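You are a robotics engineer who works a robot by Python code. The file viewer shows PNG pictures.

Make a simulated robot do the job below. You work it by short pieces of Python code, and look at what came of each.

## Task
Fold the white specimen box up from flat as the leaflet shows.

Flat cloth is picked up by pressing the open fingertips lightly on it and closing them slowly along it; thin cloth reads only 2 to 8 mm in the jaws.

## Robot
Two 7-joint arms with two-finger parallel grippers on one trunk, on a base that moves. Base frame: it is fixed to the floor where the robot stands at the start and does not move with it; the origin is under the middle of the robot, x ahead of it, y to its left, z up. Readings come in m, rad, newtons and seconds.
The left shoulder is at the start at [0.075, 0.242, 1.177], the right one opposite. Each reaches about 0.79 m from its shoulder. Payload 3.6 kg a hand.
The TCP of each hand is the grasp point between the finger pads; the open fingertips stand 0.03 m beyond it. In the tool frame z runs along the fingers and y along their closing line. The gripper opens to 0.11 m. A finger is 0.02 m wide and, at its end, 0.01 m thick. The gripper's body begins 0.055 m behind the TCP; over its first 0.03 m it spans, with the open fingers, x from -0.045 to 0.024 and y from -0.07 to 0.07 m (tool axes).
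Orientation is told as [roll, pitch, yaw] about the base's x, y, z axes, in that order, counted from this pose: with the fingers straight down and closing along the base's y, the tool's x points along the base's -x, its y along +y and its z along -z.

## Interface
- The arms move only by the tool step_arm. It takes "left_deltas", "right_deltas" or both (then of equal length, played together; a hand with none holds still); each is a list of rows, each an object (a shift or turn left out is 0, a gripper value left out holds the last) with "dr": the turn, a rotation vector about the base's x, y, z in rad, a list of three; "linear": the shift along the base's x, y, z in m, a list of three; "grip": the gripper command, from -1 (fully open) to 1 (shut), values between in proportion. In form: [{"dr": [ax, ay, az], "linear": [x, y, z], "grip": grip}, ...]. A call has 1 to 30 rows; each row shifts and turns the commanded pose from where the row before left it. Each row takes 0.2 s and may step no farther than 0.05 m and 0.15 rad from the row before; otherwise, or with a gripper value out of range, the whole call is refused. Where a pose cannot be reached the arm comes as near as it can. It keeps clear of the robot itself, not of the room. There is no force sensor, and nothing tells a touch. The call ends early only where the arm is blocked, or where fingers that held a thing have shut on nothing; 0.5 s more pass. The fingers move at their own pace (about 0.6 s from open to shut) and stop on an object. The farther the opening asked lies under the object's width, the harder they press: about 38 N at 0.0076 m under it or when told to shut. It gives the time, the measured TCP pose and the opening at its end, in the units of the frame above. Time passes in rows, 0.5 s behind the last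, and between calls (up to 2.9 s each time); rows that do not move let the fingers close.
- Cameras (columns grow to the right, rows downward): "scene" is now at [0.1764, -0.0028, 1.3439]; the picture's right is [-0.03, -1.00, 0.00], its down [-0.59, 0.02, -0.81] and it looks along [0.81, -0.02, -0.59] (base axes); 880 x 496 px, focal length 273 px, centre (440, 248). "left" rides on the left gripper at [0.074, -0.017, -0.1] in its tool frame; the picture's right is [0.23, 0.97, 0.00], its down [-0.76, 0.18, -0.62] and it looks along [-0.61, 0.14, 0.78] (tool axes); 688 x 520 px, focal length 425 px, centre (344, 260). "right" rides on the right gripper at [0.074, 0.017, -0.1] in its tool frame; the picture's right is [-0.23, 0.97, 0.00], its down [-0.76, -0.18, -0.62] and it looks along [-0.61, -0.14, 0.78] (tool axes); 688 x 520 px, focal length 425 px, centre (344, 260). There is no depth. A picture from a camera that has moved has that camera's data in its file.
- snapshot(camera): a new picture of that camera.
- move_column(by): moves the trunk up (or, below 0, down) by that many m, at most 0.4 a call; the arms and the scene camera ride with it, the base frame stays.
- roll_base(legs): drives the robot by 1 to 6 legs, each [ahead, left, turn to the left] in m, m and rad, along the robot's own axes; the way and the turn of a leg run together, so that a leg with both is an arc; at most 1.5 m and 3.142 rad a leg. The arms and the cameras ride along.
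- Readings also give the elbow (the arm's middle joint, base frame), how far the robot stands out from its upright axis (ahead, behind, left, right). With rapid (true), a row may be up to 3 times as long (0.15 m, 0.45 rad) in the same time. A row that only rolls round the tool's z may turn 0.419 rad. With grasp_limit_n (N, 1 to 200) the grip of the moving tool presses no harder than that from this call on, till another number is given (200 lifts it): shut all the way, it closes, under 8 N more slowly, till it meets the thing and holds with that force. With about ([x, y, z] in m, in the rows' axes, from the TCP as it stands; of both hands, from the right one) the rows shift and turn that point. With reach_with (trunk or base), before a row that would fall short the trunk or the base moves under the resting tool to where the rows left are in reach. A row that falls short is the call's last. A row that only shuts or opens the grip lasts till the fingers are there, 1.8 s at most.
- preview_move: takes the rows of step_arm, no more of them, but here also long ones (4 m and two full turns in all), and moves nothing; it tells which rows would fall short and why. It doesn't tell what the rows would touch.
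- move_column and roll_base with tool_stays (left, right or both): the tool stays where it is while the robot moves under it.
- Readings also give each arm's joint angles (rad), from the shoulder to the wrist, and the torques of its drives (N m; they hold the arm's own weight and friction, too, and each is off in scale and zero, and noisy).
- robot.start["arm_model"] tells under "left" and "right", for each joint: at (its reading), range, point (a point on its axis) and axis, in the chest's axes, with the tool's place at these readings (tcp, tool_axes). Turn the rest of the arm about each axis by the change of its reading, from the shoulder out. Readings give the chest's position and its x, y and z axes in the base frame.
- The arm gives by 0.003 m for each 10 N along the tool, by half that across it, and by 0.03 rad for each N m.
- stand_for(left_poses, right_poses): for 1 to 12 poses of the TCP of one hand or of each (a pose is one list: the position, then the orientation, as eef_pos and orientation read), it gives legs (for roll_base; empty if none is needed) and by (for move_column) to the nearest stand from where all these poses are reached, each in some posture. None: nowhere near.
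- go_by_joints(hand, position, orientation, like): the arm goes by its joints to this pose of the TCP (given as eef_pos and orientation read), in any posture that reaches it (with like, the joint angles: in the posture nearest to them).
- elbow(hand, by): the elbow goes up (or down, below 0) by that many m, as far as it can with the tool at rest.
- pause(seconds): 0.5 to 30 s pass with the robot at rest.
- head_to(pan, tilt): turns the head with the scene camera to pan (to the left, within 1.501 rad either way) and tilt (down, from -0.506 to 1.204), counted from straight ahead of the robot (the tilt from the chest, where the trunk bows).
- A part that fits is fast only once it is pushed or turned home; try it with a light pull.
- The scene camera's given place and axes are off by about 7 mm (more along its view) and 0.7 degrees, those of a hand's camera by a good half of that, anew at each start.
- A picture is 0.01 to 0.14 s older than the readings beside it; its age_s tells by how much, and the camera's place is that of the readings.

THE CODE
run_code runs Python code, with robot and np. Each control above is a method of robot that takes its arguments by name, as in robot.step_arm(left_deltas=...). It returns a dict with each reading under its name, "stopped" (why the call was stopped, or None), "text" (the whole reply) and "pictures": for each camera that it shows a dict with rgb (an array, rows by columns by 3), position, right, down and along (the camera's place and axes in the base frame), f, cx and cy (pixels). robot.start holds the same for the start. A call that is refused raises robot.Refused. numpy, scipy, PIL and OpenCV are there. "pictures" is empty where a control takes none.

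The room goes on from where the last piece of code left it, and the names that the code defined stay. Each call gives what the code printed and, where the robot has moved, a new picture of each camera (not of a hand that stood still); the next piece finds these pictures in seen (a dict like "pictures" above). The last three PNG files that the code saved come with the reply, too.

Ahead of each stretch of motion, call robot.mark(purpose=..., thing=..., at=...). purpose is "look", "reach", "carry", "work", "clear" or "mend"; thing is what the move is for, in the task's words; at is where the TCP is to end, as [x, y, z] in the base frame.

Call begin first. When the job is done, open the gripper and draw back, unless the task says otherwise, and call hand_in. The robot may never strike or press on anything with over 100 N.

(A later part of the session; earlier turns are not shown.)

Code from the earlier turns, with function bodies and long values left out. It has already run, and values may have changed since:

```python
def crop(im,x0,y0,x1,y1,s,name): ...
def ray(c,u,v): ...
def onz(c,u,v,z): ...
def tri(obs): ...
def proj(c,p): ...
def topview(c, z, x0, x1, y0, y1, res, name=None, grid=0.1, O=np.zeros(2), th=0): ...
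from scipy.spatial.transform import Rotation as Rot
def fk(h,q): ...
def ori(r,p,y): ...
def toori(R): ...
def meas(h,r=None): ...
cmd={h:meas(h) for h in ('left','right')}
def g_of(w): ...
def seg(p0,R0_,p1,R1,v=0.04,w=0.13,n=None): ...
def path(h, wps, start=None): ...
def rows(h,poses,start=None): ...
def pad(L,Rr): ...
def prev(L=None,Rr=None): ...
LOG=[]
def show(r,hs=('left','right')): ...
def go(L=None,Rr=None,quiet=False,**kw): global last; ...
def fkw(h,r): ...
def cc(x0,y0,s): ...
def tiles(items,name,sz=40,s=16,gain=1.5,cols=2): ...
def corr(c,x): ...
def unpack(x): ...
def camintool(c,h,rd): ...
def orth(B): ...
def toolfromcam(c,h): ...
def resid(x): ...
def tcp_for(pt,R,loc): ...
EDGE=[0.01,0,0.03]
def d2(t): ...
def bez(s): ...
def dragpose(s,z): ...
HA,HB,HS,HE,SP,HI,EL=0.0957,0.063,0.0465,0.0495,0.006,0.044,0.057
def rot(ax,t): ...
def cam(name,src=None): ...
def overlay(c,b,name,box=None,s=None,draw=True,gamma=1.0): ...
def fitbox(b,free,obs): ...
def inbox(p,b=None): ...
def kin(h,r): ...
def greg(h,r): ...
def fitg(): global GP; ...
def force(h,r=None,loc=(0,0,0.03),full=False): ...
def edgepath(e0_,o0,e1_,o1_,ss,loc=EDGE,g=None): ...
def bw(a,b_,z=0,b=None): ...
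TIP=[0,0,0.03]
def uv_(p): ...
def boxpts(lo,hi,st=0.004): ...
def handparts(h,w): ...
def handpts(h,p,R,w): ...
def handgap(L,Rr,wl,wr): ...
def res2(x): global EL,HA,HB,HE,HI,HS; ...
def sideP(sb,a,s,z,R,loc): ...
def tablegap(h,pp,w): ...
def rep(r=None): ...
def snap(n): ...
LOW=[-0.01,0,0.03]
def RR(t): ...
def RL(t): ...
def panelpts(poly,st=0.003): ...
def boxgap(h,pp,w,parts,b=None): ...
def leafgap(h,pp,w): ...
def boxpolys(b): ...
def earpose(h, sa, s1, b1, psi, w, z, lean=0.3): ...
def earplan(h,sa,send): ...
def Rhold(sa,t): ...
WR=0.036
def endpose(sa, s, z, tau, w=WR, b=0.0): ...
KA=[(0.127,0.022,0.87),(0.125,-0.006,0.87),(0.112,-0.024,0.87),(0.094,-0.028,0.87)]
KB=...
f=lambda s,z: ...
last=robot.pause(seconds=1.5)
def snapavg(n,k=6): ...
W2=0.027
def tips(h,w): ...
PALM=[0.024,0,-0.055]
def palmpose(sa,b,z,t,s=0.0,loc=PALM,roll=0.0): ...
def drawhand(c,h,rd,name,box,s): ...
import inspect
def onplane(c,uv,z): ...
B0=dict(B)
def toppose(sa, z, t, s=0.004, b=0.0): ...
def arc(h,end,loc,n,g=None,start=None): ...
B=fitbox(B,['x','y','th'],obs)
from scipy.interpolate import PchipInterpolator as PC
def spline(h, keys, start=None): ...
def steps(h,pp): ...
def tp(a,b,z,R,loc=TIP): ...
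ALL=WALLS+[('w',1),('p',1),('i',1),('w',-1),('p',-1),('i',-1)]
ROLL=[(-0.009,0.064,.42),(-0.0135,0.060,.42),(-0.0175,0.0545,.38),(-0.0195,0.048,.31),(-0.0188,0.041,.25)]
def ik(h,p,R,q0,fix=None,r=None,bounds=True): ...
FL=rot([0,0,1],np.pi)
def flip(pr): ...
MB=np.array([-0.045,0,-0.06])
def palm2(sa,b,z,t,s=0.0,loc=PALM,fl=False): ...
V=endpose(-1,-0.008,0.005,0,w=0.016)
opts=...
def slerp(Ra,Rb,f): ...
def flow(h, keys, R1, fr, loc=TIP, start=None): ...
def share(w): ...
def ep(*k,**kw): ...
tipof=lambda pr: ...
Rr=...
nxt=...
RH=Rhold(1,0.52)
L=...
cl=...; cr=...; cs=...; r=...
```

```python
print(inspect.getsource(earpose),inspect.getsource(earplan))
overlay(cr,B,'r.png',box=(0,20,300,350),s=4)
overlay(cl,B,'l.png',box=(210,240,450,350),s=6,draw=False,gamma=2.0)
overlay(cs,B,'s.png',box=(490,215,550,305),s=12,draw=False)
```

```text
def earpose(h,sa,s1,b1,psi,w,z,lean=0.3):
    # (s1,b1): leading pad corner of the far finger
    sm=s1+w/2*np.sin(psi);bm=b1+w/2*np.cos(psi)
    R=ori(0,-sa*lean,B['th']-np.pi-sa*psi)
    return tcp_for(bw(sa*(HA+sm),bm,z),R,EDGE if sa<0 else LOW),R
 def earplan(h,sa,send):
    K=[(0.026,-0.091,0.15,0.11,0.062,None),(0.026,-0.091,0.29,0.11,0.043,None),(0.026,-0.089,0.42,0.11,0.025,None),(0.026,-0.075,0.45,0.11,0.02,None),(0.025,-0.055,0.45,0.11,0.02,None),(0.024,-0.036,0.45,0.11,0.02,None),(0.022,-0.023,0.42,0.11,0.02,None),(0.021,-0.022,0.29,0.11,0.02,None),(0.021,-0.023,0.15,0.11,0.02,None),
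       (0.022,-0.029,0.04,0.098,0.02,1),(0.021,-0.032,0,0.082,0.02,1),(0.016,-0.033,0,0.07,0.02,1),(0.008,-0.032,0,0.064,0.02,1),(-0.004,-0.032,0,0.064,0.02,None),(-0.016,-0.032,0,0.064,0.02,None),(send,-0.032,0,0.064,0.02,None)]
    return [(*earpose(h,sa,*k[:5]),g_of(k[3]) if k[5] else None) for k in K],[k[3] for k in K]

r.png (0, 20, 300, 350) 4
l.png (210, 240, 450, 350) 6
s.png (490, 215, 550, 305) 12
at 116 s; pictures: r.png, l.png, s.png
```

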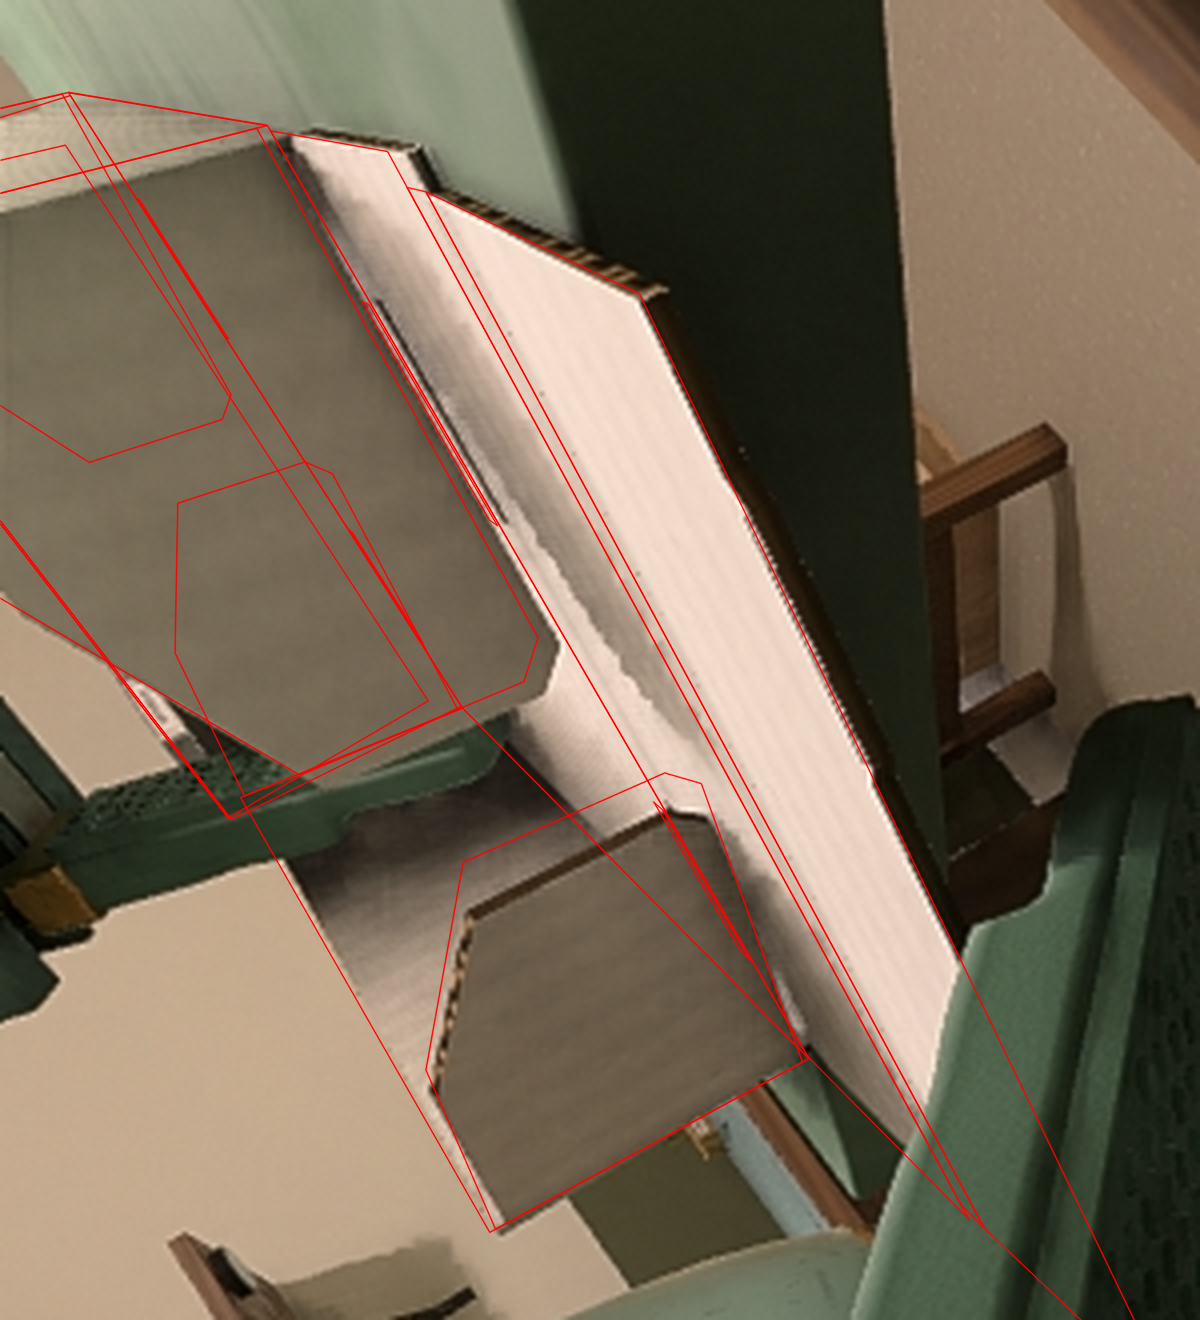

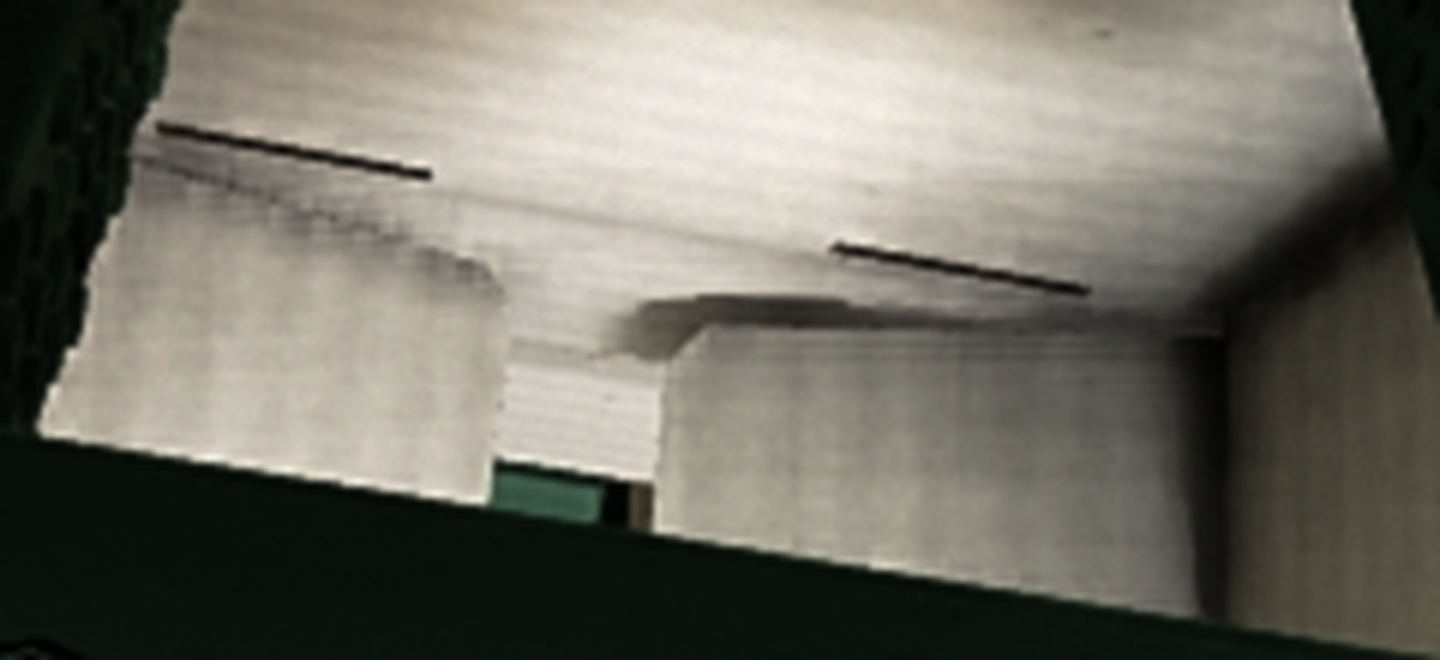

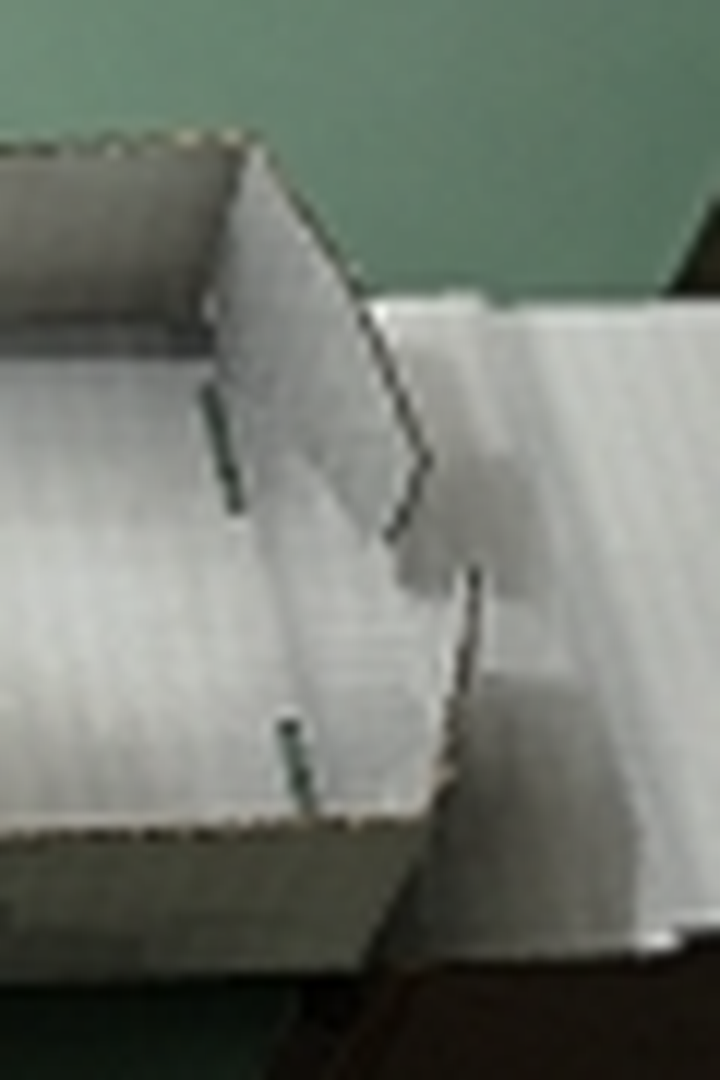

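```python
fr4=cc(0,20,4);fl6=cc(210,240,6);fs12=cc(490,215,12)
obs=[(cr,('e',-1,-1),1,fr4(560,648)),(cr,('e',-1,-1),2,fr4(544,693)),(cr,('e',-1,-1),3,fr4(320,790)),
(cr,('e',-1,1),1,fr4(708,816)),(cr,('e',-1,1),2,fr4(668,810)),(cr,('e',-1,1),3,fr4(466,908)),(cr,('e',-1,1),5,fr4(497,1230)),
(cl,('e',-1,-1),1,fl6(708,326)),(cl,('e',-1,-1),2,fl6(667,360)),(cl,('e',-1,1),2,fl6(505,295)),
(cs,('e',-1,-1),3,fs12(428,460)),(cs,('e',-1,-1),2,fs12(388,540)),(cs,('e',-1,1),3,fs12(474,570)),(cs,('s',-1),2,fs12(254,145)),(cs,('s',1),2,fs12(428,815))]
B=fitbox(B,[('s',1),('s',-1),('e',-1,1),('e',-1,-1)],obs)
for i in range(20,31): 
    r_=LOG[i];print(i,r_['t'],[np.round(inbox(meas(h,r_)[0]+meas(h,r_)[1]@TIP,B0),3) for h in ('left','right')],r_['left_opening'],r_['right_opening'])
```

```text
{('s', 1): np.float64(92.4), ('s', -1): np.float64(87.5), ('e', -1, 1): np.float64(68.2), ('e', -1, -1): np.float64(72.4)} res [-2.2 -3.8 -1.4 -3.9 -0.6 -3.6 -0.1  0.2  0.8  0.   1.1  0.5  1.2  2.2
  5.1 -0.8  5.7 -1.2  2.9 -0.7 -1.  -0.1 -0.5  0.2 -1.   0.5  0.5 -1.1
  0.8  0.7]
20 49.6 [array([0.018, 0.039, 0.031]), array([-0.001,  0.029,  0.005])] 0.0002 0.0697
21 50.9 [array([0.016, 0.039, 0.028]), array([-0.001,  0.029,  0.005])] 0.0002 0.0697
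22 55.7 [array([0.059, 0.047, 0.07 ]), array([-0.001,  0.029,  0.005])] 0.0002 0.0697
23 59.7 [array([ 0.078, -0.024,  0.016]), array([-0.139, -0.046,  0.074])] 0.0358 0.11
24 64.3 [array([0.055, 0.062, 0.017]), array([-0.14 , -0.047,  0.074])] 0.0013 0.11
25 67.4 [array([0.056, 0.062, 0.017]), array([-0.116,  0.   ,  0.017])] 0.0013 0.064
26 68.4 [array([0.056, 0.063, 0.017]), array([-0.083,  0.001,  0.017])] 0.0013 0.064
27 69.1 [array([0.056, 0.063, 0.017]), array([-0.079, -0.002,  0.017])] 0.0013 0.0639
28 72.2 [array([0.056, 0.063, 0.017]), array([-0.104, -0.   ,  0.054])] 0.0013 0.064
29 74.7 [array([ 0.134, -0.04 ,  0.066]), array([-0.022, -0.001,  0.006])] 0.1103 0.0639
30 78.3 [array([0.075, 0.002, 0.015]), array([-0.022, -0.001,  0.006])] 0.0642 0.0639
at 116 s; pictures: none, as the robot has not moved
```

```python
Rk=cmd['right'][1]
S=lambda s,b,z:bw(-HA-s,b,z)
print(inbox(tipof(cmd['right'])))
keys=[(1,S(0.124,0,-0.03),1.0),(2,S(0.128,0.002,-0.004),1.0),(3,S(0.118,0.008,0.017),1.0),(4,S(0.085,0.02,0.02),1.0),(5,S(0.045,0.03,0.016),1.0),(6,S(0.012,0.031,0.013),None),(7,S(-0.012,0.031,0.013),None),(8,S(-0.024,0.031,0.013),None),
      (9,S(-0.014,0.03,0.013),None),(10,S(0.018,0.027,0.013),None),(11,S(0.036,0.008,0.013),None),(12,S(0.033,-0.02,0.013),None),(13,S(0.012,-0.031,0.013),None),(14,S(-0.012,-0.031,0.013),None),(15,S(-0.024,-0.031,0.013),None),
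      (16,S(-0.014,-0.03,0.013),None),(17,S(0.02,-0.026,0.016),None),(18,S(0.06,-0.016,0.02),None),(19,S(0.10,-0.006,0.02),None),(20,S(0.126,0,0.008),None),(21,S(0.131,0,-0.018),g_of(WR)),(22,S(0.123,0,-0.037),None),(23,tipof(ep(*KA[3])),None)]
Rr=flow('right',keys,Rk,[1])
ws=[0.036,0.03,0.012,0.002]+[0]*16+[0.02,0.036,0.036]
print(steps('right',Rr)[0]);print(boxgap('right',Rr,ws,[('w',-1),('p',-1),('i',-1),('s',1),('s',-1)]));print(boxgap('right',Rr,ws,[('e',-1,1)]),boxgap('right',Rr,ws,[('e',-1,-1)]))
print(boxgap('right',Rr[:5],0.036,[('w',-1),('p',-1),('i',-1)]))
print(handgap(None,Rr,0.064,0.0),tablegap('right',Rr,0.0))
r=prev(None,Rr)
```

```text
[-0.1999 -0.     -0.0418]
[0.022 0.026 0.024 0.035 0.041 0.033 0.024 0.012 0.01  0.032 0.026 0.028
 0.024 0.024 0.012 0.01  0.034 0.041 0.041 0.029 0.026 0.021 0.018]
[11 19 26 12  8  5  8 15  9  5  5  5  5  8 15  9  8 12 14 25 19 15  5]
[86 91 87 57 20  0  0  0  0  0  9 20 30 30 30 29 25 36 73 99 97 86 70] [ 90  95  91  64  37  30  30  31  29  26  15  10   0   0   0   0   0  36
  76 102 101  91  75]
[11 19 30  2  0]
[221 223 214 181 141 108  84  72  82 114 132 128 108  84  72  82 116 156
 196 222 227 221 205] [57 62 63 48 24  7  7  7  7  7  7  7  7  7  7  7 10 16 45 62 63 57 43]
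every row is in reach
at 116 s; pictures: scene
```

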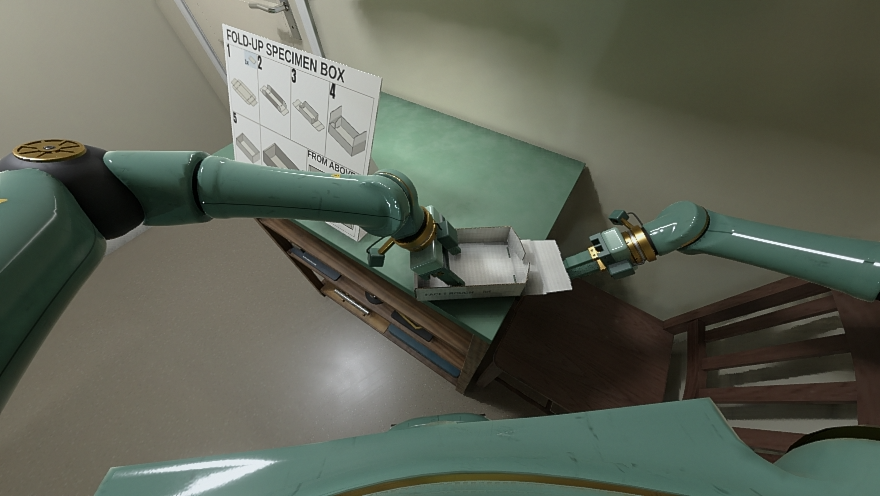

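```python
keys[3]=(4,S(0.085,0.02,0.024),1.0);keys[4]=(5,S(0.045,0.03,0.019),1.0)
Rr=flow('right',keys,Rk,[1])
P1=Rr[:8]+[Rr[7]]+Rr[8:11];P2=Rr[11:15]+[Rr[14]]+Rr[15:]
robot.mark(purpose='mend',thing='near right ear of the specimen box: push it back in',at=Rr[7][0].round(4).tolist())
r=go(None,P1,grasp_limit_n=200);rep()
cs=snap('scene');cl=snap('left');cr=snap('right')
overlay(cr,B,'r.png',box=(0,0,400,380),s=3)
overlay(cl,B,'l.png',box=(210,240,450,350),s=6,gamma=2.0)
overlay(cs,B,'s.png',box=(490,215,550,305),s=12)
```

```text
t 118.9 stopped None
right [ 0.539  -0.2382  0.8841] [-0.872, 0.0, 3.109] open 0.0 err mm [ 0.5 -2.   0.3] rot [ 0.002 -0.     0.002]
   q [1.094, 1.285, -1.412, 1.946, -1.234, 0.918, -0.028] tq [9.64, 5.53, 6.19, 1.79, 0.25, 0.06, 0.02] elb [0.313, -0.5369, 1.1138]
left fk-cmd [-1.8 -1.4  4.5] F [ 0.5  1.6 17.1] edge in box [22.4  1.7 -0.4]
right fk-cmd [ 0.5 -2.2 -0.2] F [ 1.3  0.5 -3.1] edge in box [-132.5   -2.6   12.9]
r.png (0, 0, 400, 380) 3
l.png (210, 240, 450, 350) 6
s.png (490, 215, 550, 305) 12
at 119 s; pictures: scene, right, r.png, l.png, s.png
```

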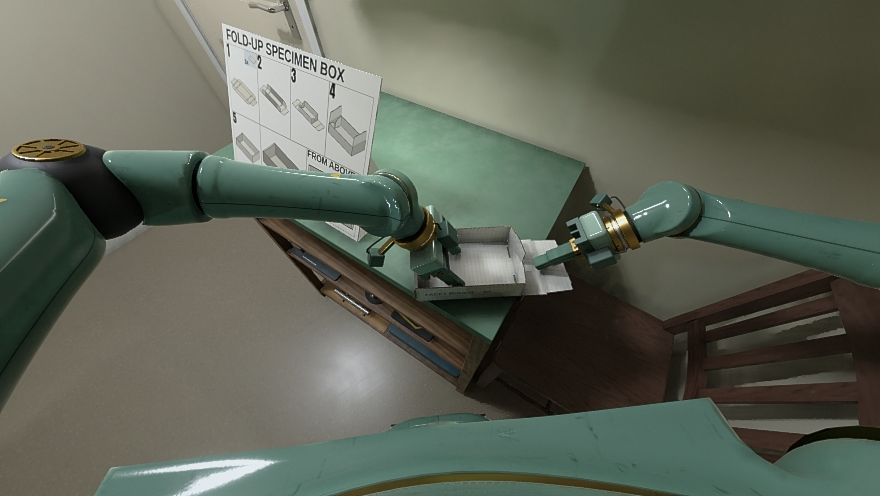

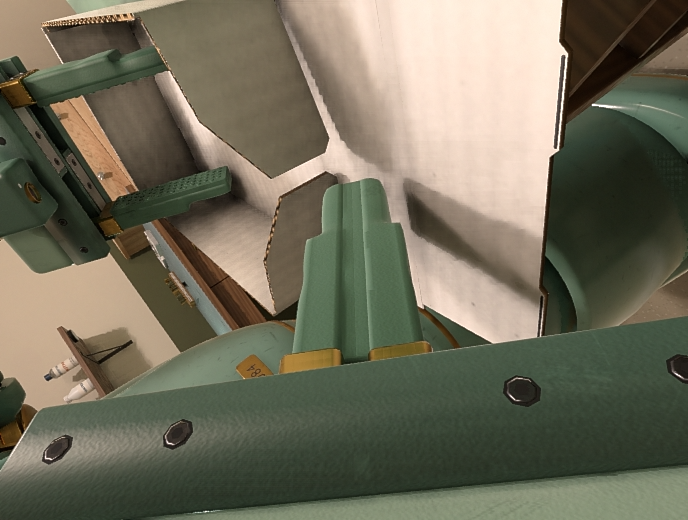

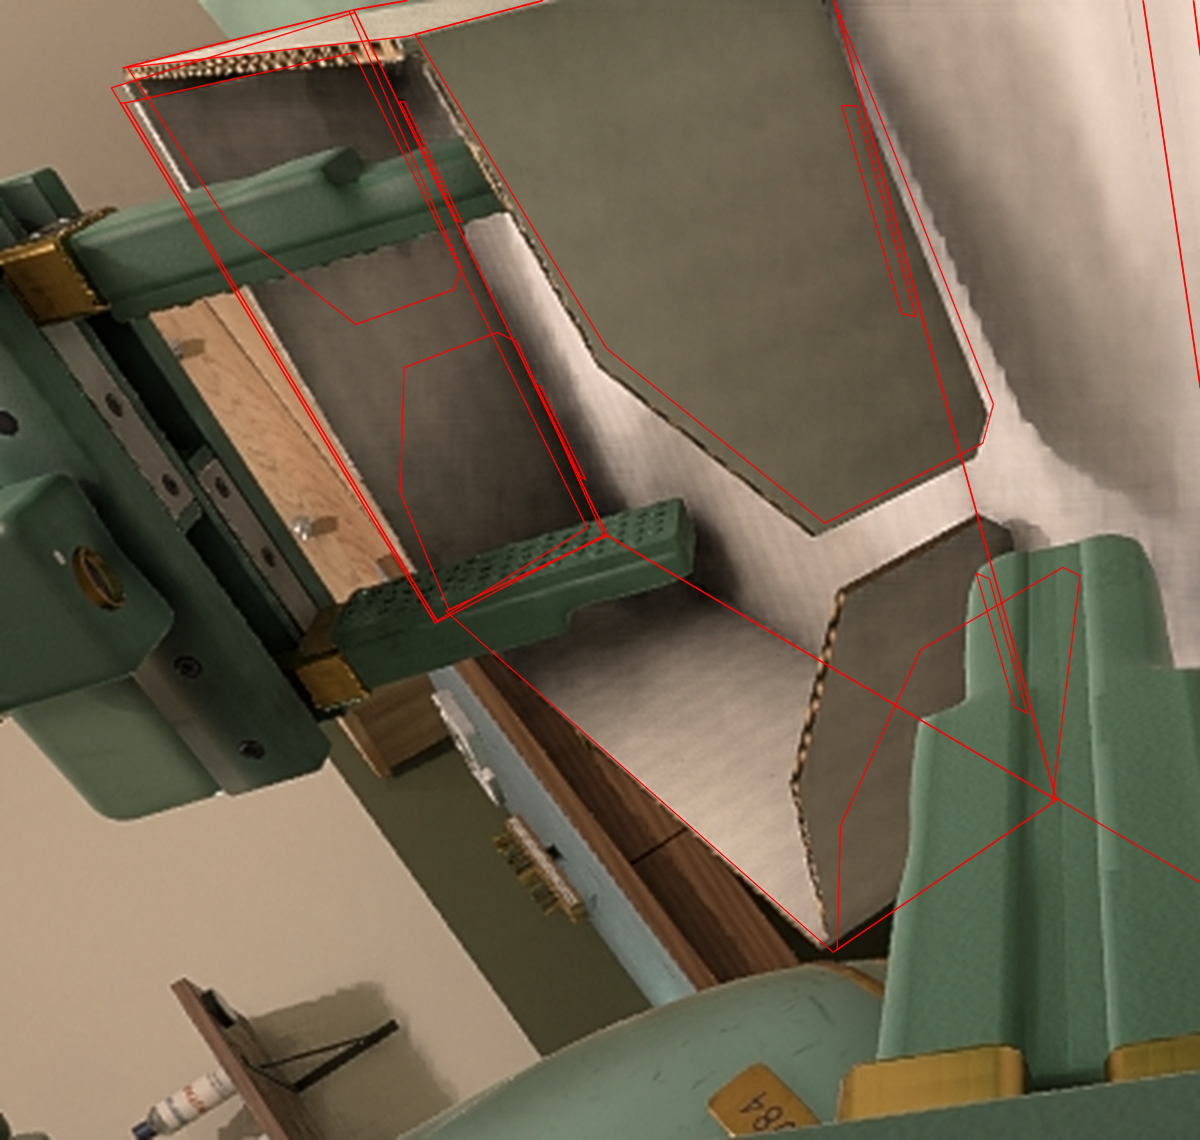

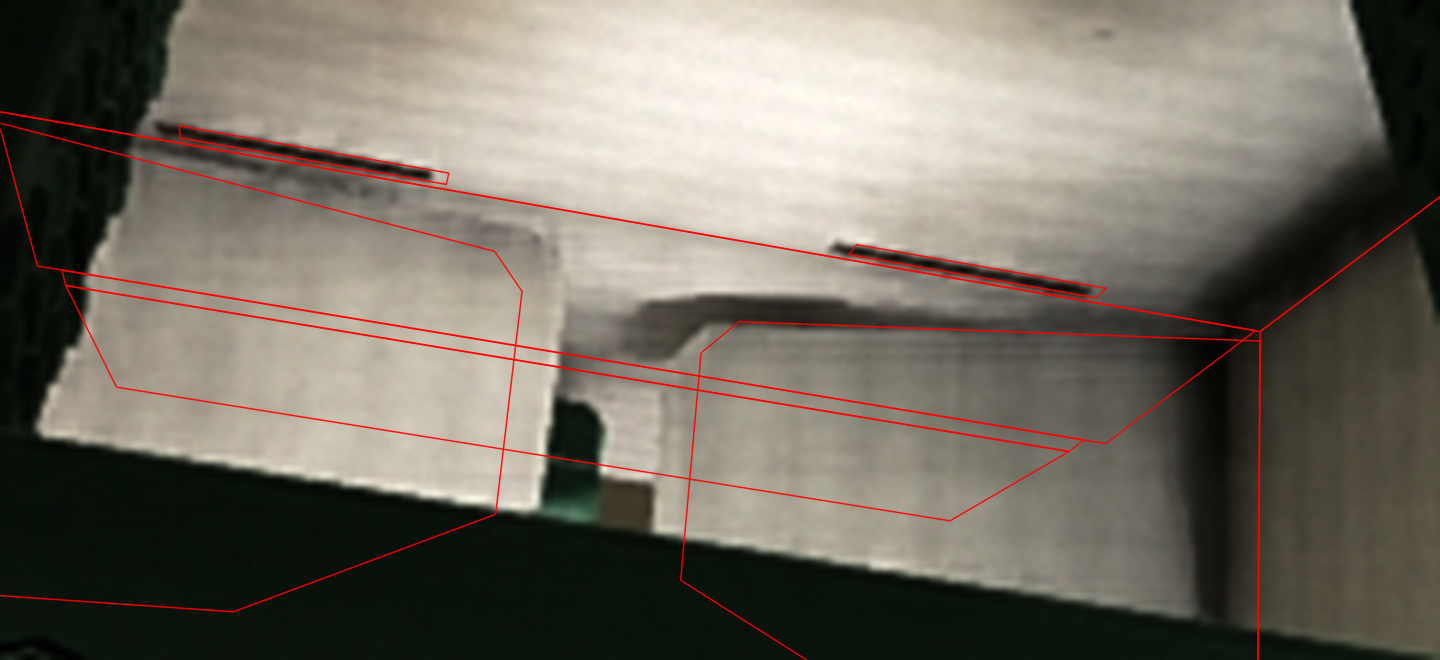

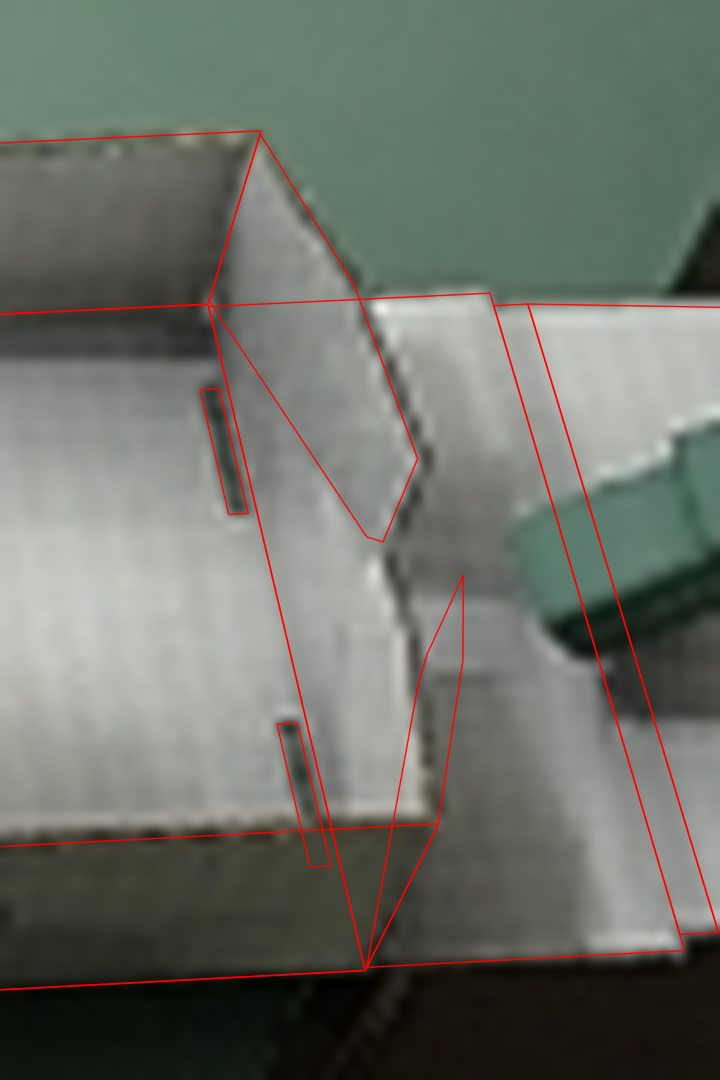

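```python
robot.mark(purpose='mend',thing='far right ear of the specimen box: push it back in, then under the end wall',at=P2[-1][0].round(4).tolist())
r=go(None,P2);rep()
B['e',-1,1]=B['e',-1,-1]=np.radians(84)
cs=snap('scene');cl=snap('left');cr=snap('right')
overlay(cr,B,'r.png',box=(0,20,300,350),s=3)
overlay(cs,B,'s.png',box=(490,215,550,305),s=12)
```

```text
t 121.9 stopped None
right [ 0.5449 -0.3058  0.8282] [-0.87, -0.003, 3.106] open 0.0362 err mm [ 0.9  0.3 -0.9] rot [ 0.     0.003 -0.001]
   q [0.983, 1.272, -1.407, 1.672, -1.082, 1.033, -0.419] tq [9.46, 6.26, 6.05, 0.56, 0.33, 0.22, 0.04] elb [0.3085, -0.5347, 1.1021]
left fk-cmd [-1.1 -1.1  4.7] F [ 1.5  0.4 15.4] edge in box [22.7  0.9 -0.3]
right fk-cmd [ 2.1  0.8 -0. ] F [-0.1  0.2 -2.2] edge in box [-199.   -12.   -41.8]
r.png (0, 20, 300, 350) 3
s.png (490, 215, 550, 305) 12
at 122 s; pictures: scene, right, r.png, s.png
```

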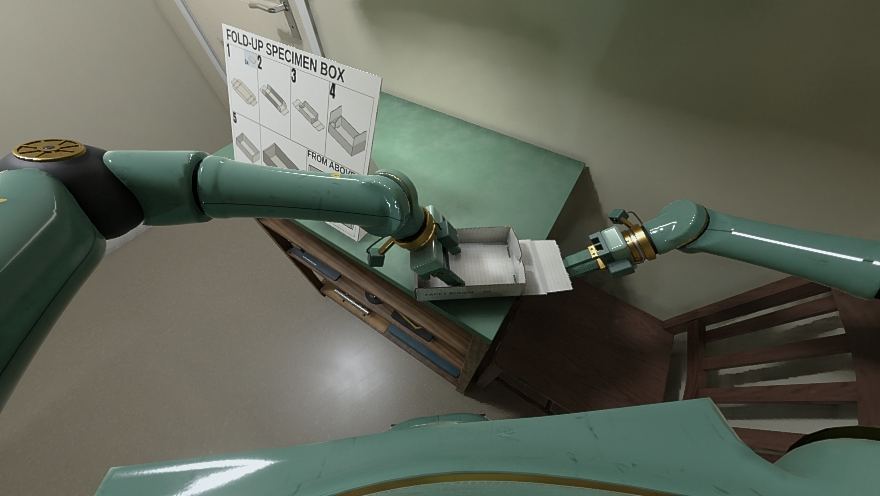

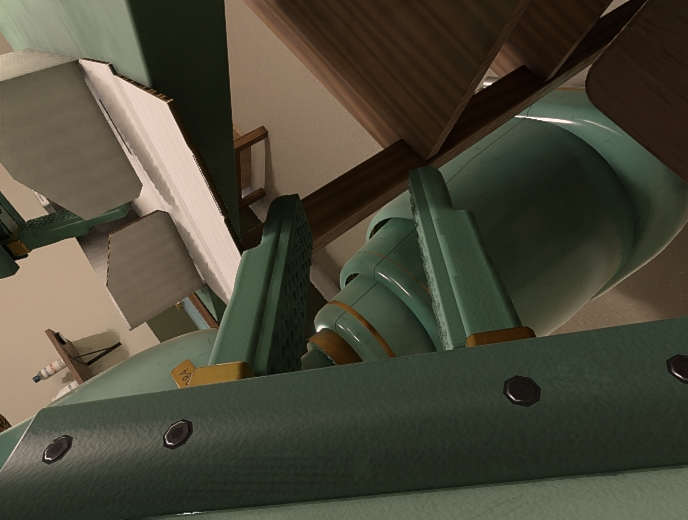

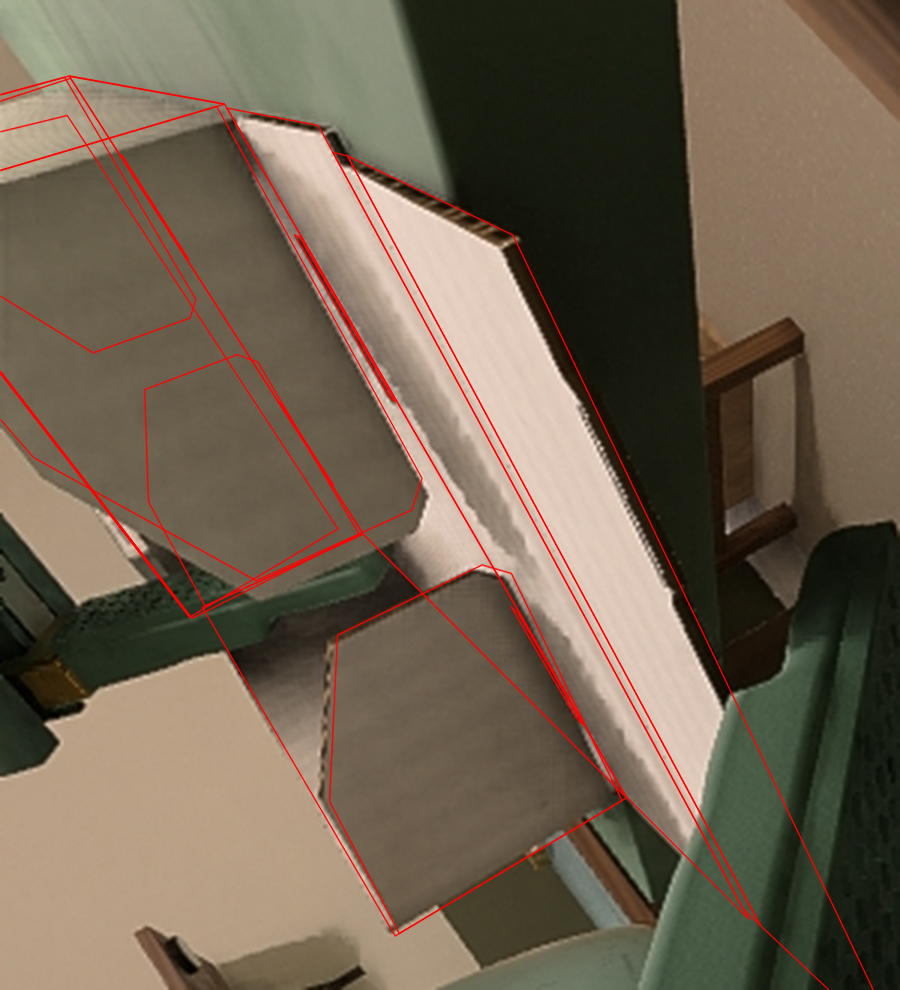

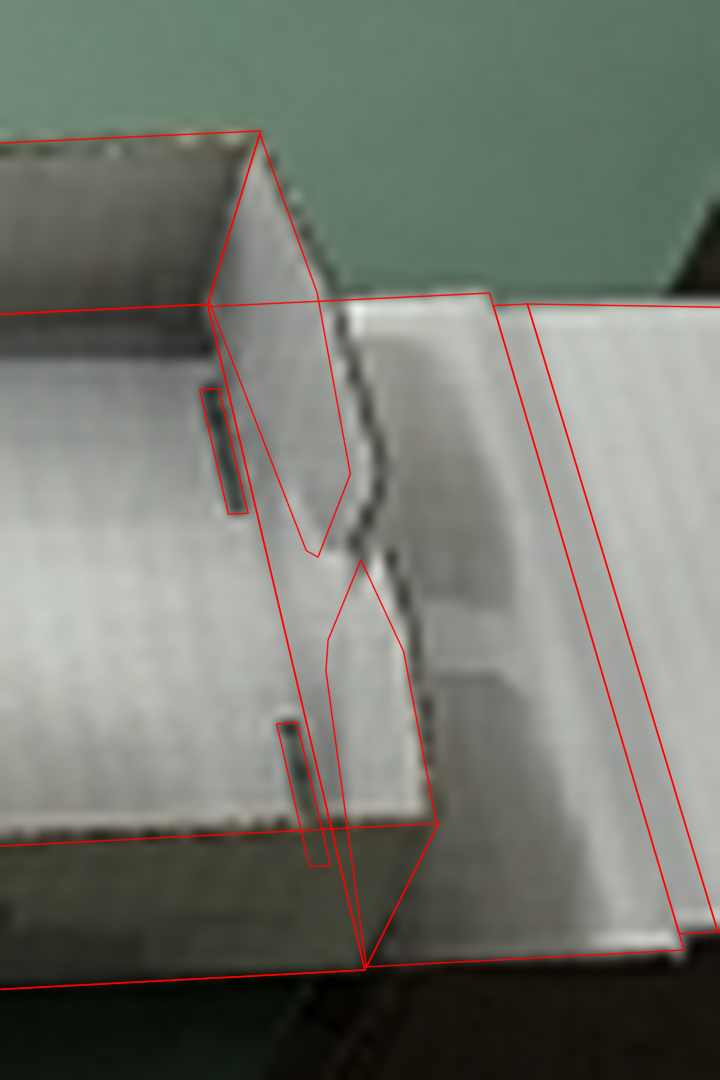

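```python
pp=[(*ep(*k),None) for k in KB]
robot.mark(purpose='work',thing='right end wall of the specimen box: fold it up',at=pp[-1][0].round(4).tolist())
r=go(None,pp);rep()
def tipsr(w):
    p,R=meas('right');p2,R2,_=fkw('right',last)
    for p_,R_ in ((p,R),(p2,R2)): print('inner/outer pad corner (s,b,z)',*[np.round((inbox(p_+R_@[0,k*w/2,0.03])*[-1,1,1]-[HA,0,0])*1000,1) for k in (-1,1)])
tipsr(WR)
B['e',-1,1]=B['e',-1,-1]=np.radians(88);B['w',-1]=np.pi/2;B['p',-1]=0.3;B['i',-1]=0.3
cs=snap('scene');cl=snap('left');cr=snap('right')
overlay(cr,B,'r.png',box=(0,0,688,400),s=2)
overlay(cl,B,'l.png',box=(210,240,450,350),s=6,draw=False)
overlay(cs,B,'s.png',box=(480,195,570,305),s=10)
```

```text
t 123.9 stopped None
right [ 0.5498 -0.2028  0.9408] [-0.521, 0.002, 3.106] open 0.0356 err mm [ 2.2  0.3 -1.8] rot [ 0.001 -0.002 -0.001]
   q [1.408, 1.155, -1.454, 2.135, -1.815, 1.244, 0.586] tq [11.57, 0.76, 7.18, 0.74, 0.32, -0.39, -0.04] elb [0.3633, -0.5217, 1.1339]
left fk-cmd [-1.5 -1.6  5.1] F [ 1.6  0.6 14.9] edge in box [22.2  1.4  0.1]
right fk-cmd [ 1.9  0.5 -2.6] F [ 2.7 -0.5 -5.9] edge in box [-104.4  -12.    62.5]
inner/outer pad corner (s,b,z) [-5.4 -2.2 72.2] [25.8 -2.2 54.3]
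inner/outer pad corner (s,b,z) [-5.6 -2.  71.4] [25.7 -2.  53.5]
r.png (0, 0, 688, 400) 2
l.png (210, 240, 450, 350) 6
s.png (480, 195, 570, 305) 10
at 124 s; pictures: scene, right, r.png, l.png, s.png
```

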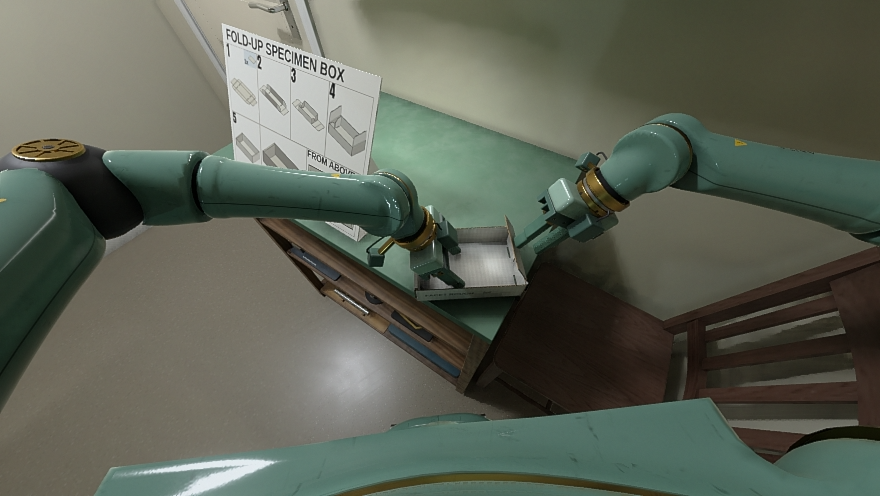

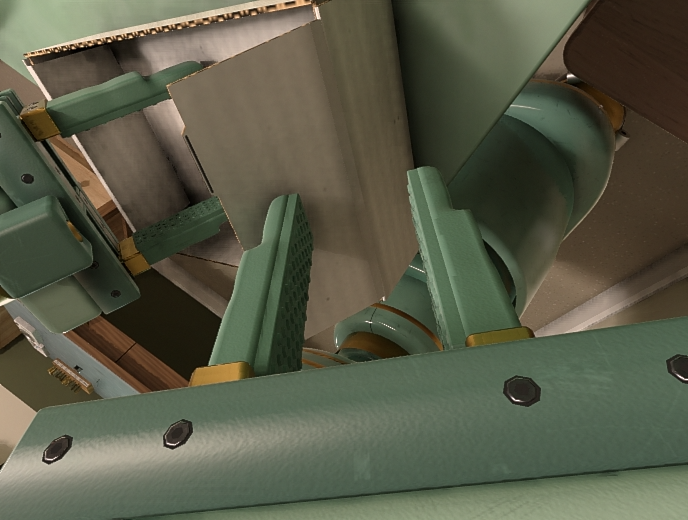

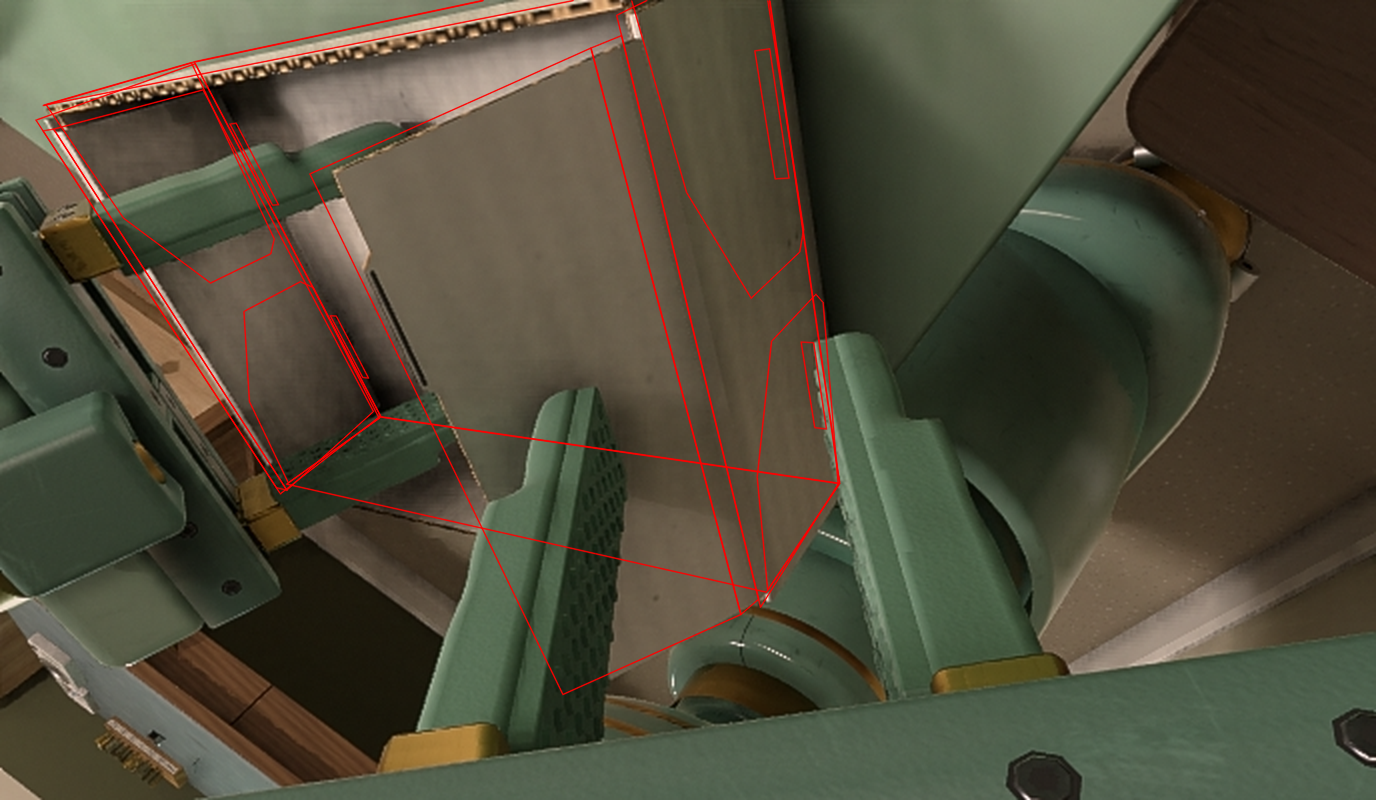

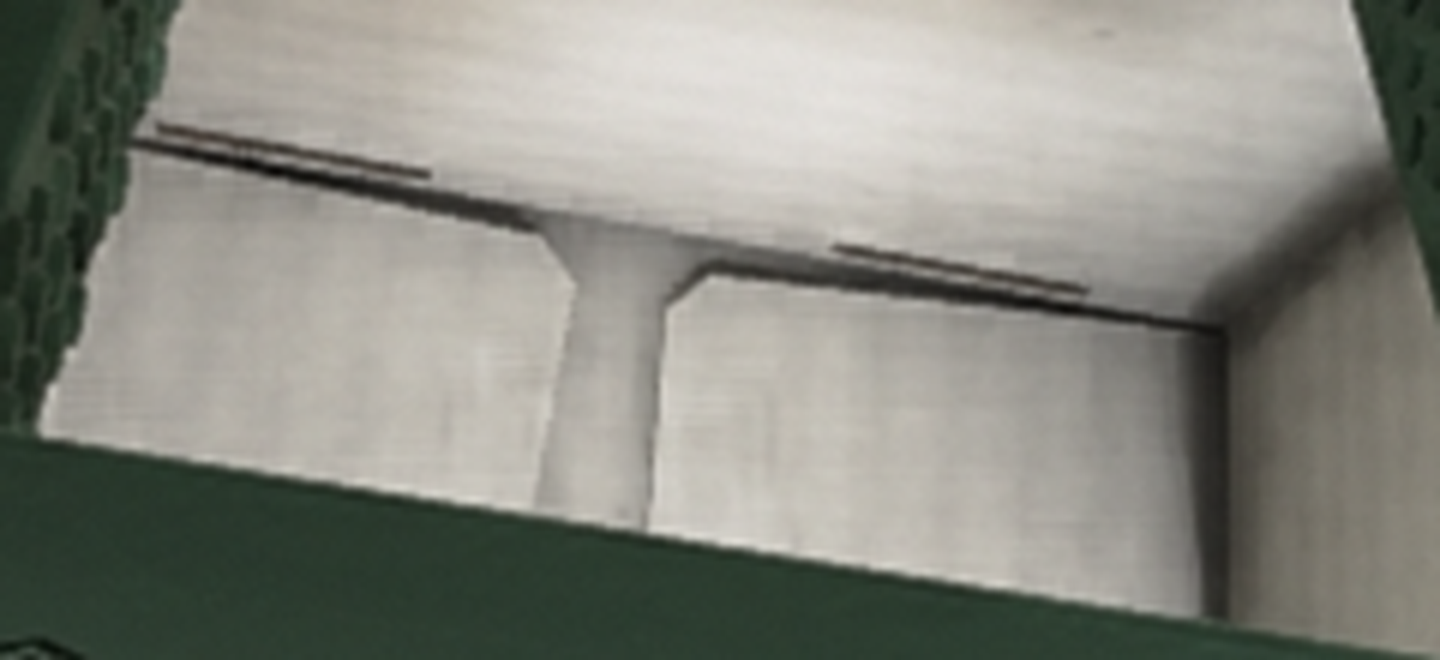

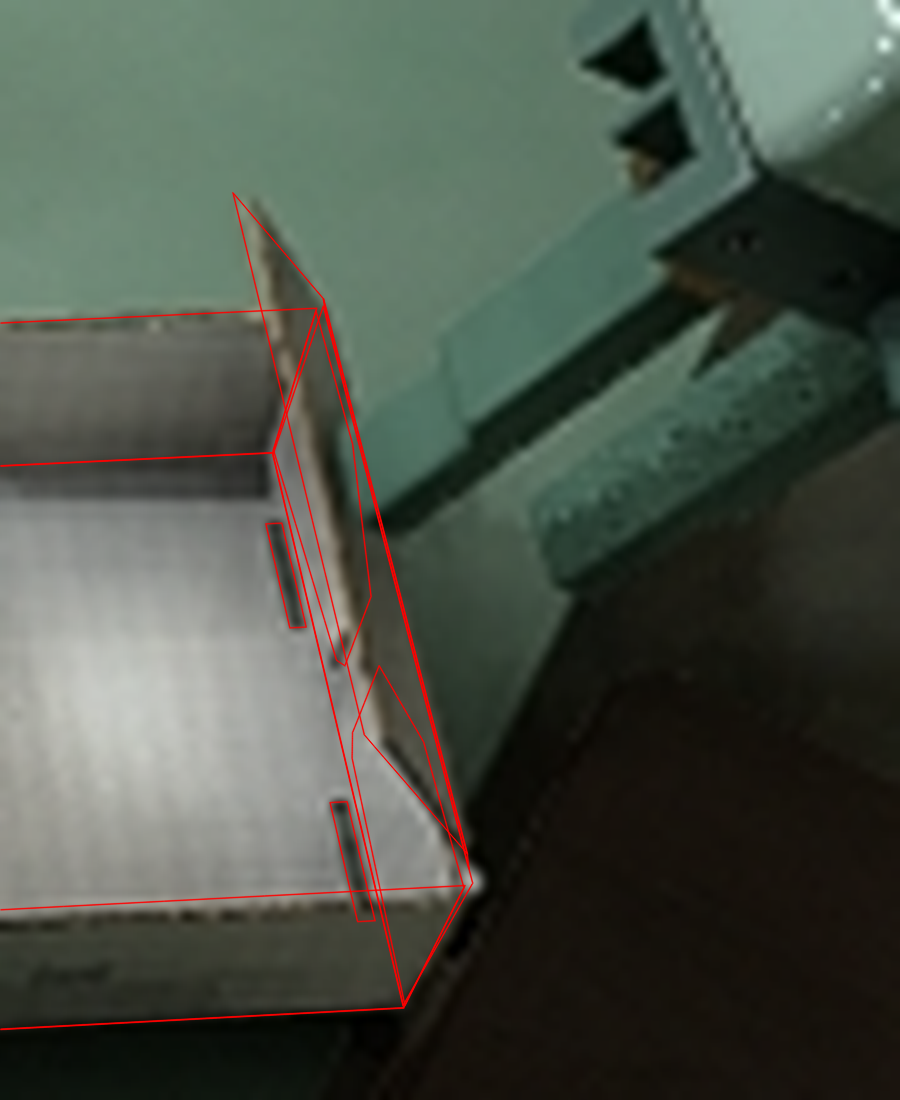

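```python
K=[(-0.0095,0.068,.48,.031),(-0.0145,0.0615,.43,.031),(-0.018,0.055,.38,.031),(-0.0195,0.048,.31,.031),(-0.0188,0.041,.25,.027)]
pp=[(*ep(*k),g_of(k[3])) for k in K]
robot.mark(purpose='work',thing='right inner wall of the specimen box: fold it over the ears',at=pp[-1][0].round(4).tolist())
r=go(None,pp);rep();tipsr(0.027)
B['p',-1]=1.0;B['i',-1]=1.05;B['s',1]=np.radians(88);B['w',-1]=np.radians(87)
cs=snap('scene');cl=snap('left');cr=snap('right')
overlay(cr,B,'r.png',box=(0,0,688,400),s=2,draw=False,gamma=0.8)
overlay(cl,B,'l.png',box=(210,240,450,350),s=6,draw=False)
overlay(cs,B,'s.png',box=(480,195,570,305),s=10)
```

```text
t 125.3 stopped None
right [ 0.5499 -0.1782  0.9173] [-0.256, 0.003, 3.112] open 0.0268 err mm [ 1.5  1.1 -0.9] rot [ 0.006 -0.003  0.005]
   q [1.504, 0.951, -1.576, 2.138, -2.119, 1.478, 0.787] tq [11.3, 1.33, 5.88, 0.05, -0.14, -0.18, -0.04] elb [0.4173, -0.482, 1.1312]
left fk-cmd [-0.9 -1.3  4.7] F [ 1.8 -0.4 14.6] edge in box [22.4  0.8 -0.2]
right fk-cmd [ 0.6  1.  -0.4] F [ 2.3 -0.8 -0.9] edge in box [-87.4 -10.6  37.4]
inner/outer pad corner (s,b,z) [-20.1  -1.4  40.2] [ 6.  -1.5 33.4]
inner/outer pad corner (s,b,z) [-19.9  -0.5  40.7] [ 6.2 -0.6 33.9]
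r.png (0, 0, 688, 400) 2
l.png (210, 240, 450, 350) 6
s.png (480, 195, 570, 305) 10
at 125 s; pictures: scene, right, r.png, l.png, s.png
```

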